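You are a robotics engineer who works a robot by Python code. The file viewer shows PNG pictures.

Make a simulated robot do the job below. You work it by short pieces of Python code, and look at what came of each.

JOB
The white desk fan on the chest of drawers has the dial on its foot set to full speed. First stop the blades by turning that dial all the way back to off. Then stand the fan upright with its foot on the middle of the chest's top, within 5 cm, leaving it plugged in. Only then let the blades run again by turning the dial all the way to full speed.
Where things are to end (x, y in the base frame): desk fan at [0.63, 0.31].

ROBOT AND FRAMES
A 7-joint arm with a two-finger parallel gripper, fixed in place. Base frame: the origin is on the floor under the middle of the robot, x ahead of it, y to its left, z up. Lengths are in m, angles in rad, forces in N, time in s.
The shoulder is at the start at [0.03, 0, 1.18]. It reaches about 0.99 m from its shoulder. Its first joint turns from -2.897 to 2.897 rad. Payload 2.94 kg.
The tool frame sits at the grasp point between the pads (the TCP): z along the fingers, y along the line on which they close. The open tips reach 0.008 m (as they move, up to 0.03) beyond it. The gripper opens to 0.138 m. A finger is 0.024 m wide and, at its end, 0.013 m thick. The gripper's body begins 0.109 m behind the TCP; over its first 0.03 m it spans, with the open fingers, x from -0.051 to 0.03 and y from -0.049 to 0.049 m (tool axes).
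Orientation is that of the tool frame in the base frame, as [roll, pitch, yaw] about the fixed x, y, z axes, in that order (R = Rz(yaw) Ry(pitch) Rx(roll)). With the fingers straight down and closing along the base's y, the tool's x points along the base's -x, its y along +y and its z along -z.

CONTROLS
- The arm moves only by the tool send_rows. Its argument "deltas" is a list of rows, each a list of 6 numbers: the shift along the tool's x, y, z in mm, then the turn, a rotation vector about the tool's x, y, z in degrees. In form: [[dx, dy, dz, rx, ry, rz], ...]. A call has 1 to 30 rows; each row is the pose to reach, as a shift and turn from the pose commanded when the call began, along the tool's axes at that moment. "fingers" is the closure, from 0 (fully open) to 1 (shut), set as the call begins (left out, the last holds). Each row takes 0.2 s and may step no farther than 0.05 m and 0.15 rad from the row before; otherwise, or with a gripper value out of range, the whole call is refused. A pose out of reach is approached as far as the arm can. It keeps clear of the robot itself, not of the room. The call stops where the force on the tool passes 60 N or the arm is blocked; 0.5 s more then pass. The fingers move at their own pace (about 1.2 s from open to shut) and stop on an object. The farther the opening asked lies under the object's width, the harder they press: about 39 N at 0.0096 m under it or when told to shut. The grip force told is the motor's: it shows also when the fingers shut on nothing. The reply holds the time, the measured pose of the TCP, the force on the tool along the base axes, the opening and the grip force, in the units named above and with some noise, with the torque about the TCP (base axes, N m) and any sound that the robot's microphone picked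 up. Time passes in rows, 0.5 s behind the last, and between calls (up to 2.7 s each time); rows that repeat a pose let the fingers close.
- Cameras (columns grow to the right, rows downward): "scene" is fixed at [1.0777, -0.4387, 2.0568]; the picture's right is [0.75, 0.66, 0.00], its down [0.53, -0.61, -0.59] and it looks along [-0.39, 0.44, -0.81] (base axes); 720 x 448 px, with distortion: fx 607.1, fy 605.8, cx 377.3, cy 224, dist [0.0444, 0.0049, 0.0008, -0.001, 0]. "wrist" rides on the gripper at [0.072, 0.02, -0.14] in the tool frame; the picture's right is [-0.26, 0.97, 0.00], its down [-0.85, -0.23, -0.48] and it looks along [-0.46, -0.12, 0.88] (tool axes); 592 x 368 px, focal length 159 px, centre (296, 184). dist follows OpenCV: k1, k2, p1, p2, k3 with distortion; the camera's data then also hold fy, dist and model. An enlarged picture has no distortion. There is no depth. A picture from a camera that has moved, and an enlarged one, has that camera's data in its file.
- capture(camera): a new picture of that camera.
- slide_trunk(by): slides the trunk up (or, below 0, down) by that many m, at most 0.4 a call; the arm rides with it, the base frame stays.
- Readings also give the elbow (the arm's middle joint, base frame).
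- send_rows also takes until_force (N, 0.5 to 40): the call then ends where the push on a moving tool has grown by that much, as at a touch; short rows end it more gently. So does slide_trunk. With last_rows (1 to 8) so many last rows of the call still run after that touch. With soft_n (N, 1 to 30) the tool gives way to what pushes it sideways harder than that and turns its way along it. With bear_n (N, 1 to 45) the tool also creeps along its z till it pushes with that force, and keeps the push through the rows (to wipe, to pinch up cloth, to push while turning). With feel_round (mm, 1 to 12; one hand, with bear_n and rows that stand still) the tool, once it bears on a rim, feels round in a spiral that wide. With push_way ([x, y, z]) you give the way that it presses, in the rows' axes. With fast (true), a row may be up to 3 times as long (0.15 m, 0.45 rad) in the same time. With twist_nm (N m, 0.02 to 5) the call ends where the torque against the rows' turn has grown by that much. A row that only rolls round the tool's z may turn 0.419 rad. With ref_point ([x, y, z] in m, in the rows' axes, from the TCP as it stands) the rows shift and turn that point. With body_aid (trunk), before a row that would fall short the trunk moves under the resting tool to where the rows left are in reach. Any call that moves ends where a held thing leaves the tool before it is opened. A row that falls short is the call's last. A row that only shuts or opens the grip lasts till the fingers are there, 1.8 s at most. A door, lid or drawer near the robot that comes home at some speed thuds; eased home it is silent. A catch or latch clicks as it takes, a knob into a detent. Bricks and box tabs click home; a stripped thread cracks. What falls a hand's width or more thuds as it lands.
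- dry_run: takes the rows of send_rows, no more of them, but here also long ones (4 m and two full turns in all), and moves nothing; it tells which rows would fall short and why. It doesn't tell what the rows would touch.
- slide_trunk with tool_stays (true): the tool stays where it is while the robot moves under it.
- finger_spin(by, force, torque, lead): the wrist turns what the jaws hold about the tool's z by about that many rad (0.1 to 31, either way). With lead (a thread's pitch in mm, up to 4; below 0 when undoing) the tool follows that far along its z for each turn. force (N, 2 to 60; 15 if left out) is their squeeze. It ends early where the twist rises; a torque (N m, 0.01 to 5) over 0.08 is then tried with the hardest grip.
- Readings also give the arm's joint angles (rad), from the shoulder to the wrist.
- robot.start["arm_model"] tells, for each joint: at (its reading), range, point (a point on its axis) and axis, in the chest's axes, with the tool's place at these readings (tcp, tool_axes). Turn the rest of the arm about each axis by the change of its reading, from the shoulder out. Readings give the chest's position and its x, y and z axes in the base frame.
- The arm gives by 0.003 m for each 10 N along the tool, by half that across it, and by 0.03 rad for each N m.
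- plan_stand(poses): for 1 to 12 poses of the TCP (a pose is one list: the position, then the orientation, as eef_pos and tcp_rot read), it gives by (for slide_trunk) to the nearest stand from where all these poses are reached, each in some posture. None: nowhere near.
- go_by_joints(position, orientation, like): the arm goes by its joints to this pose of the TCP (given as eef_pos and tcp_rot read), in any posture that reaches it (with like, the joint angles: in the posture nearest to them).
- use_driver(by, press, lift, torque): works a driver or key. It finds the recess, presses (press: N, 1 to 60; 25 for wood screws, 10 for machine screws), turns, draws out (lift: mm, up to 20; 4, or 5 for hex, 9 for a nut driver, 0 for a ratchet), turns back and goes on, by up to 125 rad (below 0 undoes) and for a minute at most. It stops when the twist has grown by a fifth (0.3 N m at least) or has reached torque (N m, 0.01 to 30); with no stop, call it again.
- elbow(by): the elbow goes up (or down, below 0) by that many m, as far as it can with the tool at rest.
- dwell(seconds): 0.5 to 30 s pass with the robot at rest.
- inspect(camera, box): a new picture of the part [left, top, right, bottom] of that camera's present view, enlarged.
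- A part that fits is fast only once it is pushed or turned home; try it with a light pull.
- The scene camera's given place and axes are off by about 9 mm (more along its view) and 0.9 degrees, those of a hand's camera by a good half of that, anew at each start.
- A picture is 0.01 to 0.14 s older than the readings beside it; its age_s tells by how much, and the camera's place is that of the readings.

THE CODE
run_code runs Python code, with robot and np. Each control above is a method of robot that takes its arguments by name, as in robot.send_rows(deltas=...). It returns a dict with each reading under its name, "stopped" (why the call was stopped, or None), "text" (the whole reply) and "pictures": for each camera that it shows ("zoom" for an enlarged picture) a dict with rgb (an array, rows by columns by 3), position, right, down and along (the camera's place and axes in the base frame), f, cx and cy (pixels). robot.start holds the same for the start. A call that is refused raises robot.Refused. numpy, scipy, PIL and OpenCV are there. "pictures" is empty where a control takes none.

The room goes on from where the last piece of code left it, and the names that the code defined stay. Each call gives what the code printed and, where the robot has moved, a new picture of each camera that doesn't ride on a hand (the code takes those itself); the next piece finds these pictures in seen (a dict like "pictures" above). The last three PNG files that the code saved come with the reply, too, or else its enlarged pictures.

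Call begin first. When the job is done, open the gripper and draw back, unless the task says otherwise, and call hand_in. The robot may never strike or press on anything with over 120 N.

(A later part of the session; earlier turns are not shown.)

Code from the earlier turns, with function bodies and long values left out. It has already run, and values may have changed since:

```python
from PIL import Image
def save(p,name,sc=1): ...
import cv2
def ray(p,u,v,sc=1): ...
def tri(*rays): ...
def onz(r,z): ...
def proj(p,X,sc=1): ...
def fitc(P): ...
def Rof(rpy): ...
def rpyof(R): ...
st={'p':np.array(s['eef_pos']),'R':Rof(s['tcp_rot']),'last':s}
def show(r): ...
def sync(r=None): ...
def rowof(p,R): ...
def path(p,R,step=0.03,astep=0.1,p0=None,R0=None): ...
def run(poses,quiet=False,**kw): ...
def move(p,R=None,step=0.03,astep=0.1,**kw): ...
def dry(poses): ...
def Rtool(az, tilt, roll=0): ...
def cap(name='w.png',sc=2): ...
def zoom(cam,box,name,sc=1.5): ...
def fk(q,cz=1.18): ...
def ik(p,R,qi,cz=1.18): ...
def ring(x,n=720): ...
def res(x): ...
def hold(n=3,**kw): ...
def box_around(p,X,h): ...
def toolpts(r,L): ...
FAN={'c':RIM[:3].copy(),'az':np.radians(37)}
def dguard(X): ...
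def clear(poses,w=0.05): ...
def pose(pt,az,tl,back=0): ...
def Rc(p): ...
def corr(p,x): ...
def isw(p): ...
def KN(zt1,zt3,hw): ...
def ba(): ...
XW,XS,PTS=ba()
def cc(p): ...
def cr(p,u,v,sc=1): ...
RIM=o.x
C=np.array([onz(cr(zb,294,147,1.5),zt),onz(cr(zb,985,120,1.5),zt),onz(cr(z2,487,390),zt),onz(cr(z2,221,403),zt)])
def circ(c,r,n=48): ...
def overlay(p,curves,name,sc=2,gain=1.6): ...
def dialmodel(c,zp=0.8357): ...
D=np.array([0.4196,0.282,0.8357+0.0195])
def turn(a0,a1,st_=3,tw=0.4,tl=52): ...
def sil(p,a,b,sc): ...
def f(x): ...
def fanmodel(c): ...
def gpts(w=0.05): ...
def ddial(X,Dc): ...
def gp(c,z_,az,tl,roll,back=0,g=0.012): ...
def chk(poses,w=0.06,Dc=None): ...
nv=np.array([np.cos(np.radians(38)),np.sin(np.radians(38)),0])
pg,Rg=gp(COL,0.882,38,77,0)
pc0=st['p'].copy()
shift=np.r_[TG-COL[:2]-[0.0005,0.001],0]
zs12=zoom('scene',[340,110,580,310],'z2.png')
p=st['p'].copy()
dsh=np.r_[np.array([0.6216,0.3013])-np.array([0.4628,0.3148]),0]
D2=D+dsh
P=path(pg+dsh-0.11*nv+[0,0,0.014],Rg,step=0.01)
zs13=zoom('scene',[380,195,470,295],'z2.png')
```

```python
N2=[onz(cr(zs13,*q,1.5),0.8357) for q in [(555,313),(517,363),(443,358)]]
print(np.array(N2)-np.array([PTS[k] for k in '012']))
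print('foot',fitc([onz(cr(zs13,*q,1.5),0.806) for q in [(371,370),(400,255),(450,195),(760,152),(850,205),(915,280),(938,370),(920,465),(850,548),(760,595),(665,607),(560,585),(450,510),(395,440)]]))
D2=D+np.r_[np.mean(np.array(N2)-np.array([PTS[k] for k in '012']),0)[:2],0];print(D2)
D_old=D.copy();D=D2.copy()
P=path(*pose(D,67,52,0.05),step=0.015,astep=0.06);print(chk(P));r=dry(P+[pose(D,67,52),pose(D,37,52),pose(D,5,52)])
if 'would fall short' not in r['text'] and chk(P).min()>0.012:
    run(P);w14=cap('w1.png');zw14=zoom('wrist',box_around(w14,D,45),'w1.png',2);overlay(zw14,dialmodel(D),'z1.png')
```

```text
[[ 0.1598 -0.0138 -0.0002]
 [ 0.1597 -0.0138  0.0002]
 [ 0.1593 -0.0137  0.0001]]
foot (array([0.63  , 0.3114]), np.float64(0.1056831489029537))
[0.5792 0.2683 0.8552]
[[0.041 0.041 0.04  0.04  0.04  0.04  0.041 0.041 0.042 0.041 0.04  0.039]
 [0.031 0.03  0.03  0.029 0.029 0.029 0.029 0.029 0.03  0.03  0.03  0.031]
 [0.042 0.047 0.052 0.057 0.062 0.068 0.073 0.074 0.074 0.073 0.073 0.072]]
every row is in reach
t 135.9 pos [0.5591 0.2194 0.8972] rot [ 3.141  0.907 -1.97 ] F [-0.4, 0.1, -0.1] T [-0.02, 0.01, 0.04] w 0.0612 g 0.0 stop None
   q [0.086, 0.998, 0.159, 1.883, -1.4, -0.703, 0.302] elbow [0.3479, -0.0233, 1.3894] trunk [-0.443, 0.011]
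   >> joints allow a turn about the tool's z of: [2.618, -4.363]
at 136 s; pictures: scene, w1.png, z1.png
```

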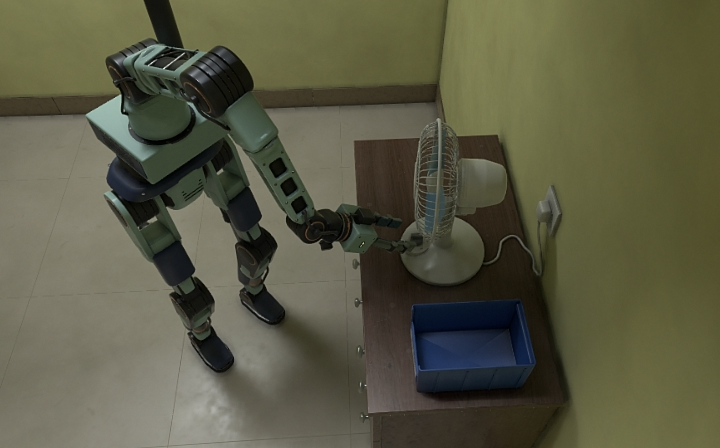

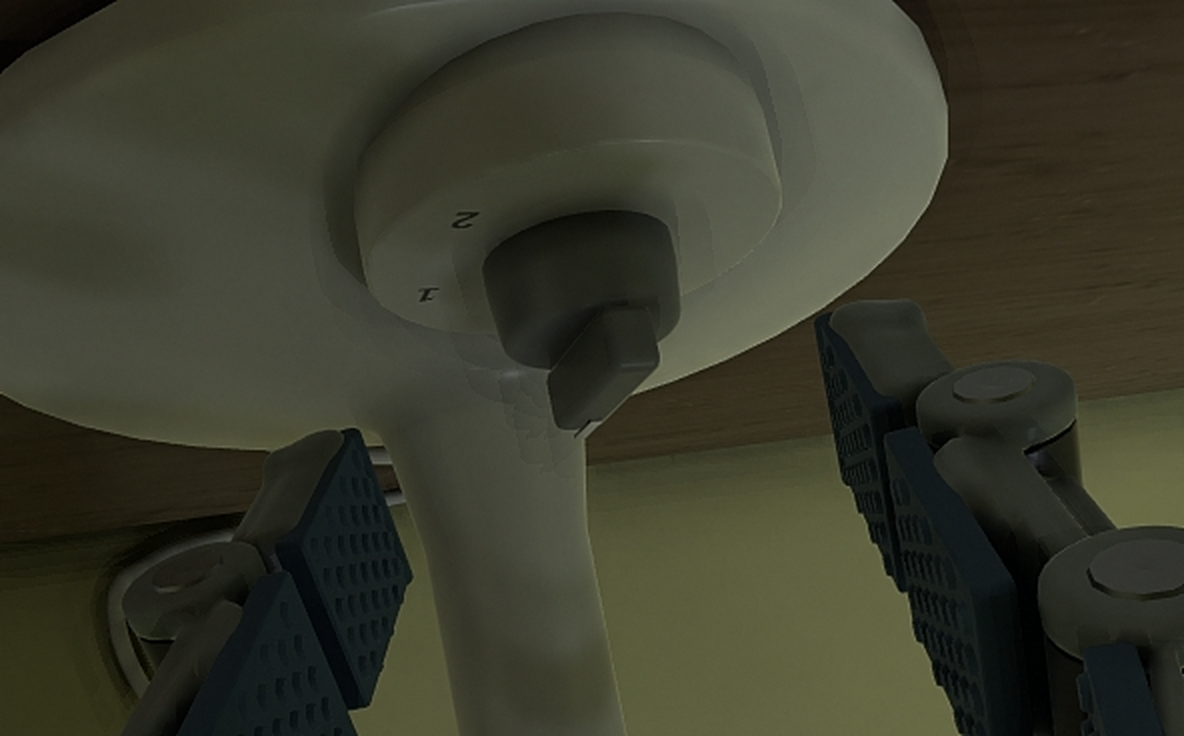

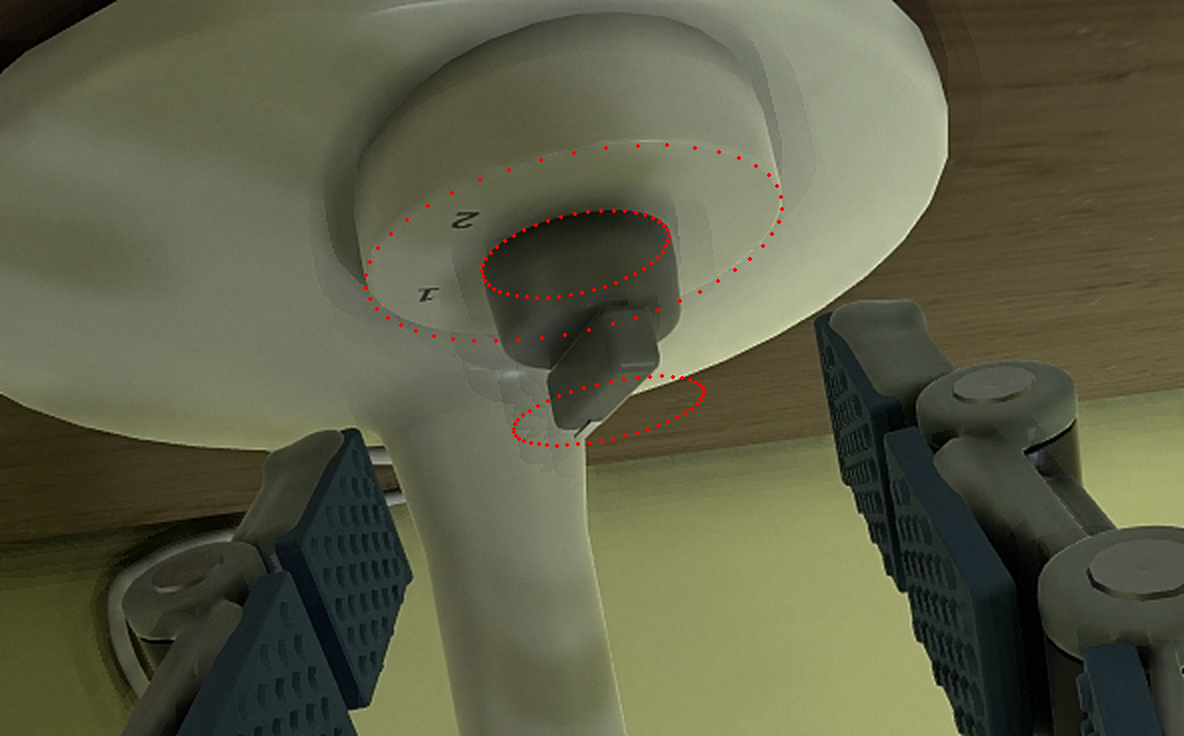

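```python
r=move(*pose(D,67,52,0.0),step=0.005,until_force=4,fingers=0.63)
if not r['stopped']:
    r=hold(3,fingers=0.72); r=hold(4,fingers=0.81)
    d_=dry([pose(D,a,52) for a in np.linspace(67,7,21)[1:]])
    if 'would fall short' not in d_['text'] and np.linalg.norm(r['contact_force'])<6:
        for a0,a1 in [(67,52),(52,37),(37,22),(22,7)]:
            r=turn(a0,a1)
            if r['stopped'] or np.linalg.norm(r['contact_force'])>7: break
w15=cap('w1.png'); zs15=zoom('scene',[380,205,460,275],'z2.png')
```

```text
t 138.6 pos [0.5745 0.2556 0.8654] rot [ 3.141  0.907 -1.97 ] F [0.4, -0.1, 0.2] T [-0.04, 0.01, -0.06] w 0.0507 g 0.0 stop None
   q [0.026, 1.101, 0.183, 1.77, -1.347, -0.66, 0.293] elbow [0.3661, -0.003, 1.3581] trunk [-0.443, 0.011]
   >> joints allow a turn about the tool's z of: [2.793, -4.363]
t 139.5 pos [0.5746 0.2556 0.8654] rot [ 3.141  0.907 -1.971] F [0.5, -0.3, -0.7] T [-0.02, -0.03, 0.0] w 0.0391 g 0.0 stop None
   q [0.026, 1.101, 0.183, 1.77, -1.347, -0.66, 0.293] elbow [0.3661, -0.003, 1.3581] trunk [-0.443, 0.011]
   >> mean force: [0.11, 0.03, 0.21]
   >> joints allow a turn about the tool's z of: [2.793, -4.363]
t 140.9 pos [0.5737 0.2558 0.8635] rot [ 3.14   0.907 -1.971] F [-2.2, 0.7, 0.5] T [0.01, 0.0, -0.03] w 0.0313 g 20.3 stop None
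   q [0.026, 1.103, 0.183, 1.768, -1.347, -0.66, 0.293] elbow [0.3656, -0.0038, 1.3561] trunk [-0.443, 0.011]
   >> mean force: [-1.14, 0.01, -0.02]
   >> joints allow a turn about the tool's z of: [2.793, -4.363]
every row is in reach
t 142.4 pos [0.5708 0.2579 0.8644] rot [-3.139  0.909 -2.229] F [1.8, 0.1, 0.2] T [0.01, 0.0, -0.03] w 0.0313 g 20.0 stop None
   q [-0.054, 1.065, 0.176, 1.932, -0.775, -0.693, -0.009] elbow [0.3634, 0.0249, 1.3677] trunk [-0.443, 0.011]
   >> joints allow a turn about the tool's z of: [5.76, -4.363]
t 143.8 pos [0.5689 0.2602 0.8642] rot [-3.135  0.911 -2.486] F [0.0, 3.0, 0.2] T [0.01, 0.01, 0.01] w 0.0313 g 19.8 stop None
   q [-0.208, 1.044, 0.141, 2.026, -0.295, -0.799, -0.124] elbow [0.3513, 0.0724, 1.3743] trunk [-0.443, 0.011]
   >> joints allow a turn about the tool's z of: [5.236, -4.712]
t 145.8 pos [0.5664 0.2621 0.8631] rot [-3.137  0.908 -2.754] F [3.6, -0.9, -2.8] T [-0.06, -0.08, -0.02] w 0.0313 g 20.2 stop None
   q [-0.368, 1.037, 0.138, 2.046, 0.157, -0.859, -0.164] elbow [0.3344, 0.1238, 1.377] trunk [-0.443, 0.011]
   >> joints allow a turn about the tool's z of: [4.887, -5.061]
t 147.5 pos [0.5652 0.2662 0.8643] rot [-3.136  0.902 -3.016] F [1.5, -2.1, -2.0] T [-0.22, -0.02, 0.0] w 0.0313 g 19.9 stop None
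   q [-0.511, 1.045, 0.141, 1.984, 0.592, -0.864, -0.216] elbow [0.3161, 0.1644, 1.3736] trunk [-0.443, 0.011]
   >> joints allow a turn about the tool's z of: [4.538, -5.411]
   >> heard: click
at 148 s; pictures: scene, w1.png, z2.png
```

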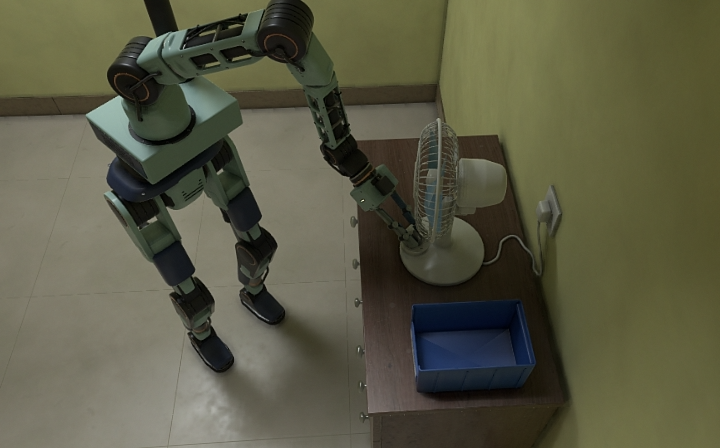

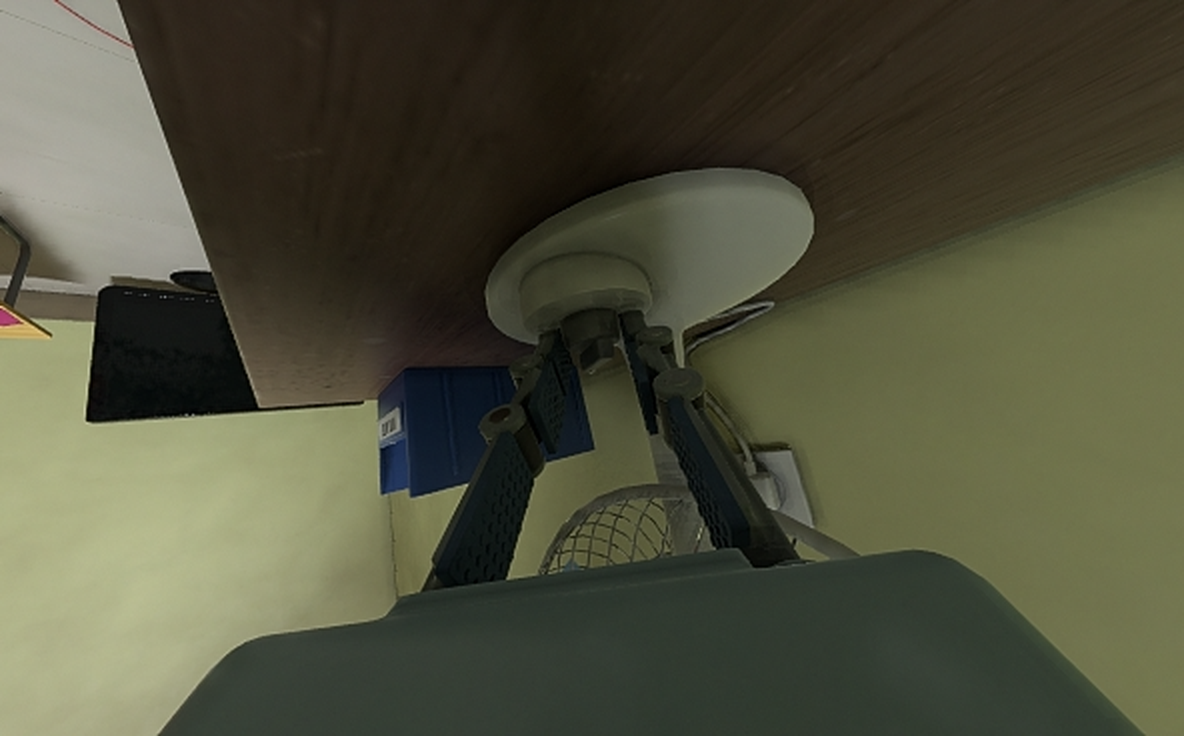

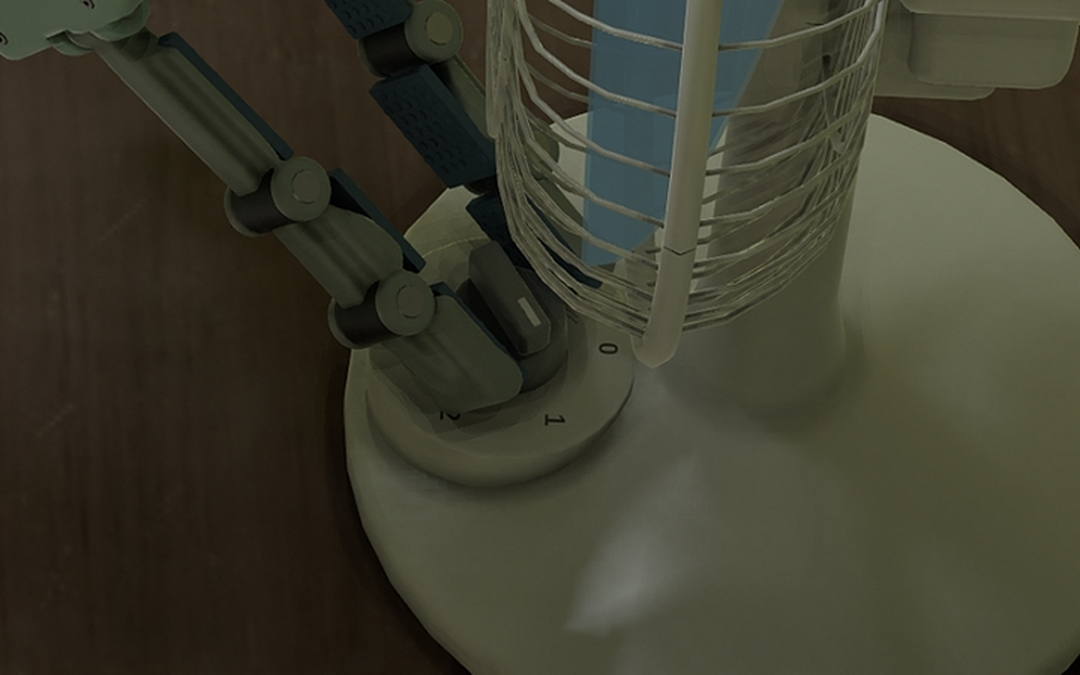

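```python
r=hold(3,fingers=0.63)
r=run([pose(D,a,52) for a in np.linspace(7,67,13)[1:]])
r=hold(3,fingers=0.72); r=hold(4,fingers=0.81)
ok=True
for a0,a1 in [(67,52),(52,37),(37,22),(22,11)]:
    r=turn(a0,a1)
    if r['stopped'] or np.linalg.norm(r['contact_force'])>7: ok=False;break
if ok: r=run([pose(D,a,52) for a in np.linspace(11,4,8)[1:]],twist_nm=0.15)
w15=cap('w1.png'); zs15=zoom('scene',[380,205,460,275],'z2.png')
```

```text
t 151.8 pos [0.5649 0.2674 0.8657] rot [ 3.139  0.909 -3.023] F [0.9, -0.3, -0.4] T [0.03, -0.03, 0.0] w 0.0513 g 0.2 stop None
   q [-0.51, 1.047, 0.145, 1.986, 0.585, -0.876, -0.209] elbow [0.3156, 0.1633, 1.3735] trunk [-0.443, 0.011]
   >> mean force: [0.21, -0.16, -0.31]
   >> joints allow a turn about the tool's z of: [4.538, -5.411]
t 154.7 pos [0.5739 0.2559 0.8645] rot [ 3.141  0.909 -1.967] F [0.1, 0.2, -0.7] T [0.0, -0.04, -0.02] w 0.0513 g 0.1 stop None
   q [0.058, 1.108, 0.22, 1.77, -1.361, -0.635, 0.279] elbow [0.365, -0.0137, 1.3538] trunk [-0.443, 0.011]
   >> joints allow a turn about the tool's z of: [2.793, -4.363]
t 155.8 pos [0.5736 0.2562 0.8644] rot [ 3.141  0.909 -1.967] F [0.3, 0.5, 0.0] T [-0.01, 0.0, 0.02] w 0.0392 g 0.6 stop None
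   q [0.056, 1.108, 0.22, 1.772, -1.36, -0.635, 0.279] elbow [0.365, -0.0137, 1.3538] trunk [-0.443, 0.011]
   >> mean force: [0.46, 0.01, -0.27]
   >> joints allow a turn about the tool's z of: [2.793, -4.363]
t 157.1 pos [0.5734 0.2563 0.8644] rot [-3.14   0.909 -1.967] F [-1.0, -0.3, -0.1] T [0.0, -0.02, 0.01] w 0.0315 g 19.7 stop None
   q [0.056, 1.108, 0.22, 1.772, -1.36, -0.635, 0.278] elbow [0.365, -0.0137, 1.3538] trunk [-0.443, 0.011]
   >> mean force: [-0.59, 0.31, -0.01]
   >> joints allow a turn about the tool's z of: [2.793, -4.363]
t 158.6 pos [0.5698 0.2579 0.8651] rot [-3.134  0.908 -2.224] F [-0.6, 0.8, 2.7] T [0.06, -0.04, 0.02] w 0.0315 g 19.5 stop None
   q [-0.028, 1.066, 0.208, 1.932, -0.771, -0.674, -0.037] elbow [0.3583, 0.0149, 1.3665] trunk [-0.443, 0.011]
   >> joints allow a turn about the tool's z of: [5.76, -4.363]
t 160.2 pos [0.5681 0.2602 0.8654] rot [-3.136  0.909 -2.488] F [0.3, -0.6, 0.0] T [0.0, -0.01, -0.05] w 0.0315 g 19.7 stop None
   q [-0.188, 1.044, 0.164, 2.026, -0.283, -0.791, -0.15] elbow [0.3509, 0.0661, 1.376] trunk [-0.443, 0.011]
   >> joints allow a turn about the tool's z of: [5.236, -4.712]
t 161.7 pos [0.566  0.2629 0.8652] rot [-3.136  0.908 -2.753] F [-1.0, 1.6, -0.8] T [-0.02, -0.02, 0.0] w 0.0315 g 20.0 stop None
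   q [-0.349, 1.038, 0.159, 2.046, 0.161, -0.86, -0.188] elbow [0.3315, 0.1173, 1.3751] trunk [-0.443, 0.011]
   >> joints allow a turn about the tool's z of: [4.887, -5.061]
t 162.9 pos [0.565  0.2663 0.8645] rot [-3.134  0.91  -2.94 ] F [0.9, -0.4, -0.5] T [-0.03, 0.02, -0.07] w 0.0315 g 19.8 stop None
   q [-0.436, 1.047, 0.183, 2.009, 0.475, -0.887, -0.239] elbow [0.3234, 0.1439, 1.3734] trunk [-0.443, 0.011]
   >> joints allow a turn about the tool's z of: [4.712, -5.411]
!! stopped/short
t 164.6 pos [0.5649 0.2672 0.8664] rot [-3.136  0.913 -3.013] F [1.5, -0.1, 0.9] T [-0.02, -0.04, 0.0] w 0.0315 g 19.4 stop stopped in row 6: the torque grew by the amount asked; the commanded pose is now the measured one
   q [-0.471, 1.054, 0.187, 1.984, 0.588, -0.894, -0.251] elbow [0.3214, 0.1534, 1.3719] trunk [-0.443, 0.011]
   >> joints allow a turn about the tool's z of: [4.538, -5.411]
   >> heard: click
   >> stopped in row 6: the torque grew by the amount asked; the commanded pose is now the measured one
at 165 s; pictures: scene, w1.png, z2.png
```

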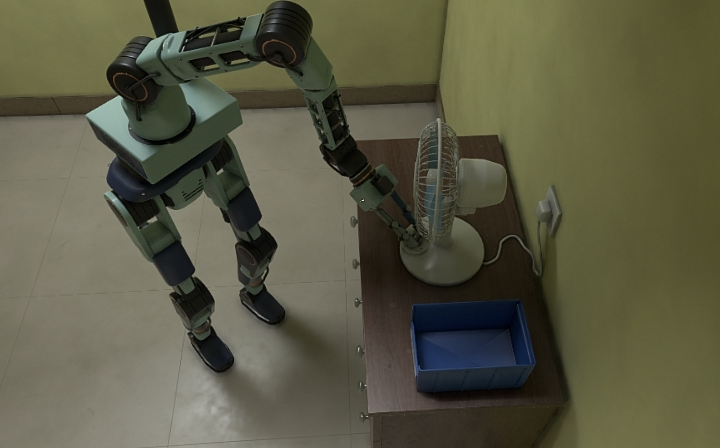

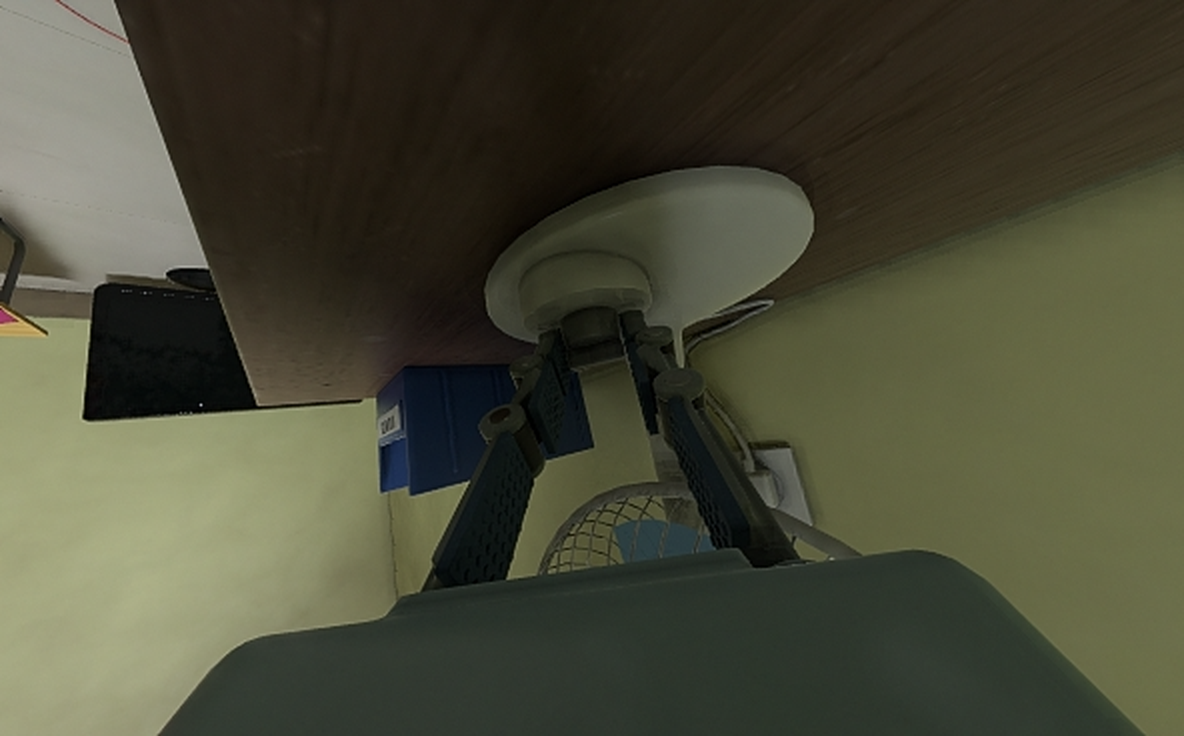

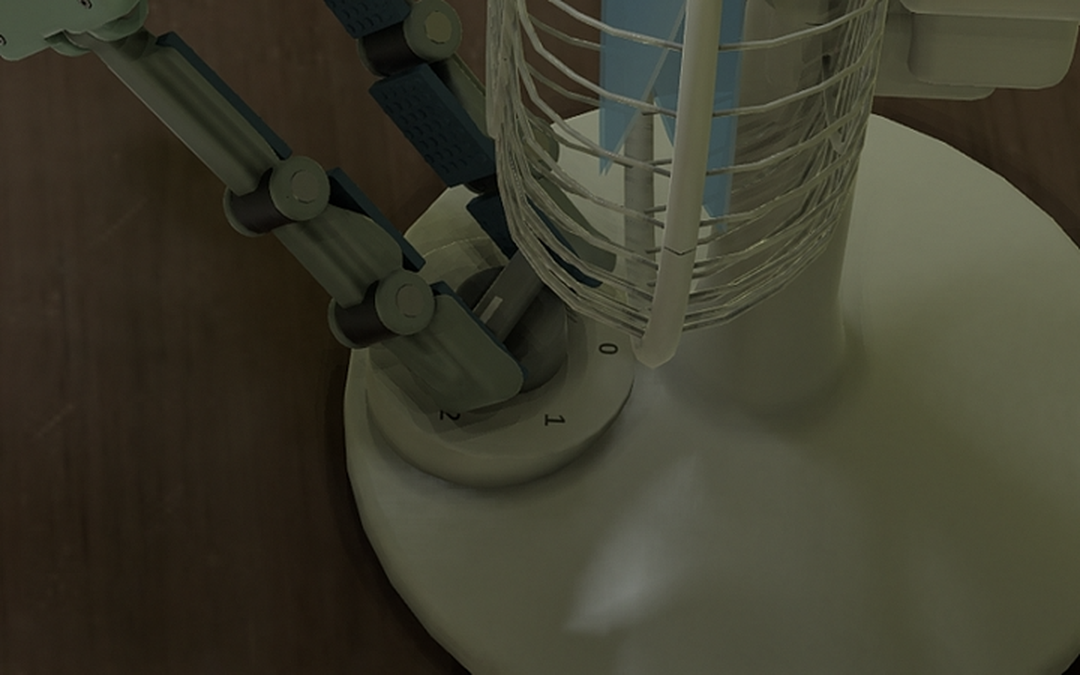

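```python
r=hold(3,fingers=0.58)
P=path(*pose(D,7,52,0.05),step=0.012)
P+=path([0.42,0.19,0.97],Rtool(25,35),step=0.025,p0=P[-1][0],R0=P[-1][1]);print(chk(P));d_=dry(P)
if 'would fall short' not in d_['text'] and chk(P)[0].min()>0.02:
    run(P); hold(5,fingers=0.0)
robot.dwell(seconds=3)
A=[]
for i in range(4):
    A.append(zoom('scene',[390,110,570,295],'tmp.png')); robot.dwell(seconds=0.5+0.13*i)
for i in range(3): 
    d=np.abs(cv2.GaussianBlur(A[i]['rgb'].astype(float),(7,7),0)-cv2.GaussianBlur(A[i+1]['rgb'].astype(float),(7,7),0)).max(2);print((d>15).sum())
Image.fromarray(np.hstack([a['rgb'][:,140:580] for a in A[:3]]).astype(np.uint8)).save('z1.png')
zs16=zoom('scene',[390,215,450,265],'z2.png'); zs17=zoom('scene',[320,120,620,448],'z3.png',1)
```

```text
t 168.6 pos [0.5649 0.2671 0.8665] rot [-3.136  0.913 -3.013] F [0.4, 0.8, -0.5] T [-0.01, 0.0, 0.0] w 0.0583 g 0.0 stop None
   q [-0.471, 1.054, 0.187, 1.984, 0.588, -0.894, -0.253] elbow [0.3214, 0.1534, 1.3719] trunk [-0.443, 0.011]
   >> mean force: [0.14, 0.01, -0.06]
   >> joints allow a turn about the tool's z of: [4.538, -5.411]
[[0.038 0.038 0.038 0.038 0.038 0.047 0.057 0.068 0.085 0.104 0.123]
 [0.013 0.014 0.017 0.023 0.031 0.048 0.068 0.09  0.114 0.138 0.163]
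 [0.048 0.054 0.06  0.066 0.072 0.083 0.095 0.106 0.118 0.13  0.142]]
every row is in reach
t 171.6 pos [0.4224 0.189  0.9688] rot [ 3.132  0.61  -2.71 ] F [0.5, 0.5, 0.5] T [-0.04, 0.01, -0.03] w 0.0583 g 0.1 stop None
   q [-0.199, 0.466, 0.267, 2.527, 0.211, -0.461, -0.251] elbow [0.2162, 0.0493, 1.5289] trunk [-0.443, 0.011]
   >> joints allow a turn about the tool's z of: [5.061, -5.061]
t 173.4 pos [0.4228 0.1888 0.9688] rot [ 3.133  0.608 -2.709] F [-0.5, 0.3, -0.3] T [0.04, -0.01, 0.01] w 0.1373 g 0.0 stop None
   q [-0.199, 0.468, 0.265, 2.525, 0.211, -0.459, -0.253] elbow [0.2162, 0.0493, 1.5289] trunk [-0.443, 0.011]
   >> mean force: [0.09, -0.01, -0.03]
   >> joints allow a turn about the tool's z of: [5.061, -5.061]
52
5483
5468
at 183 s; pictures: scene, z1.png, z2.png, z3.png
```

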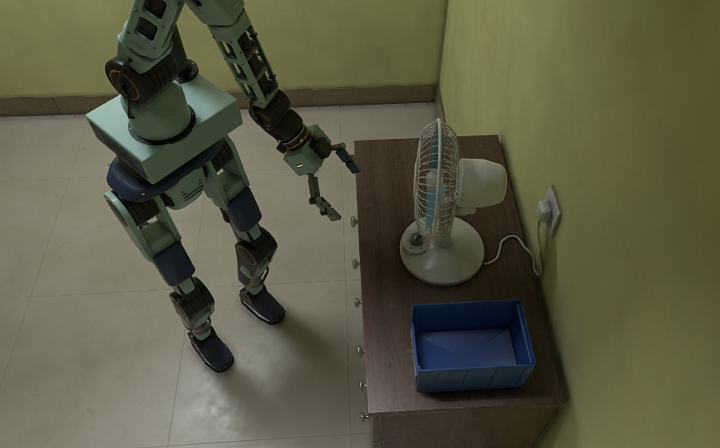

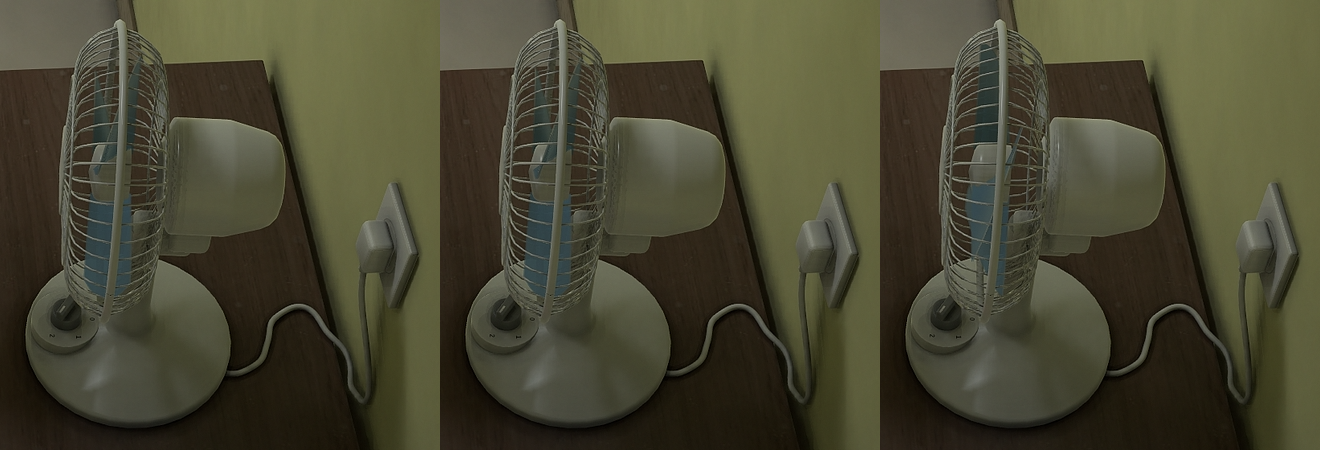

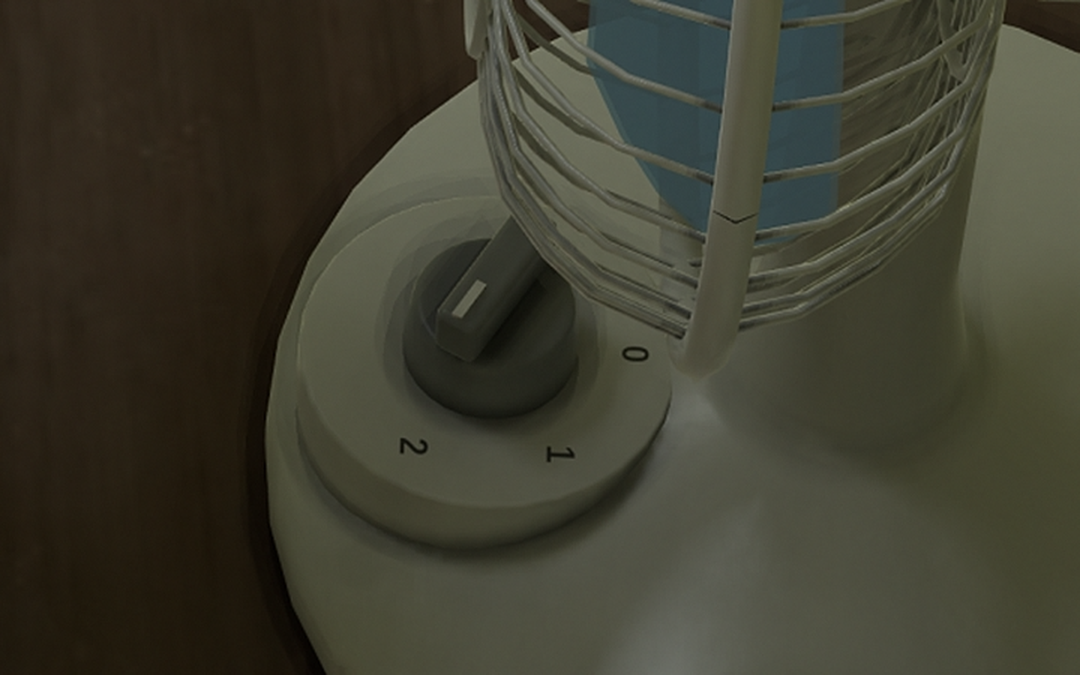

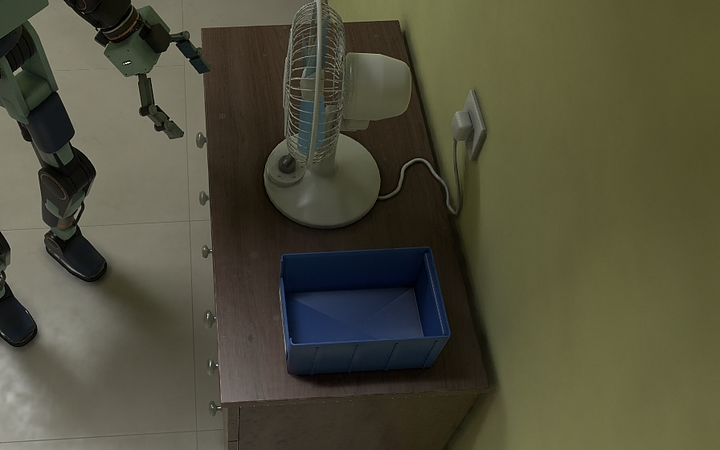

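Request:
hand_in()

```text
Handed in.
```

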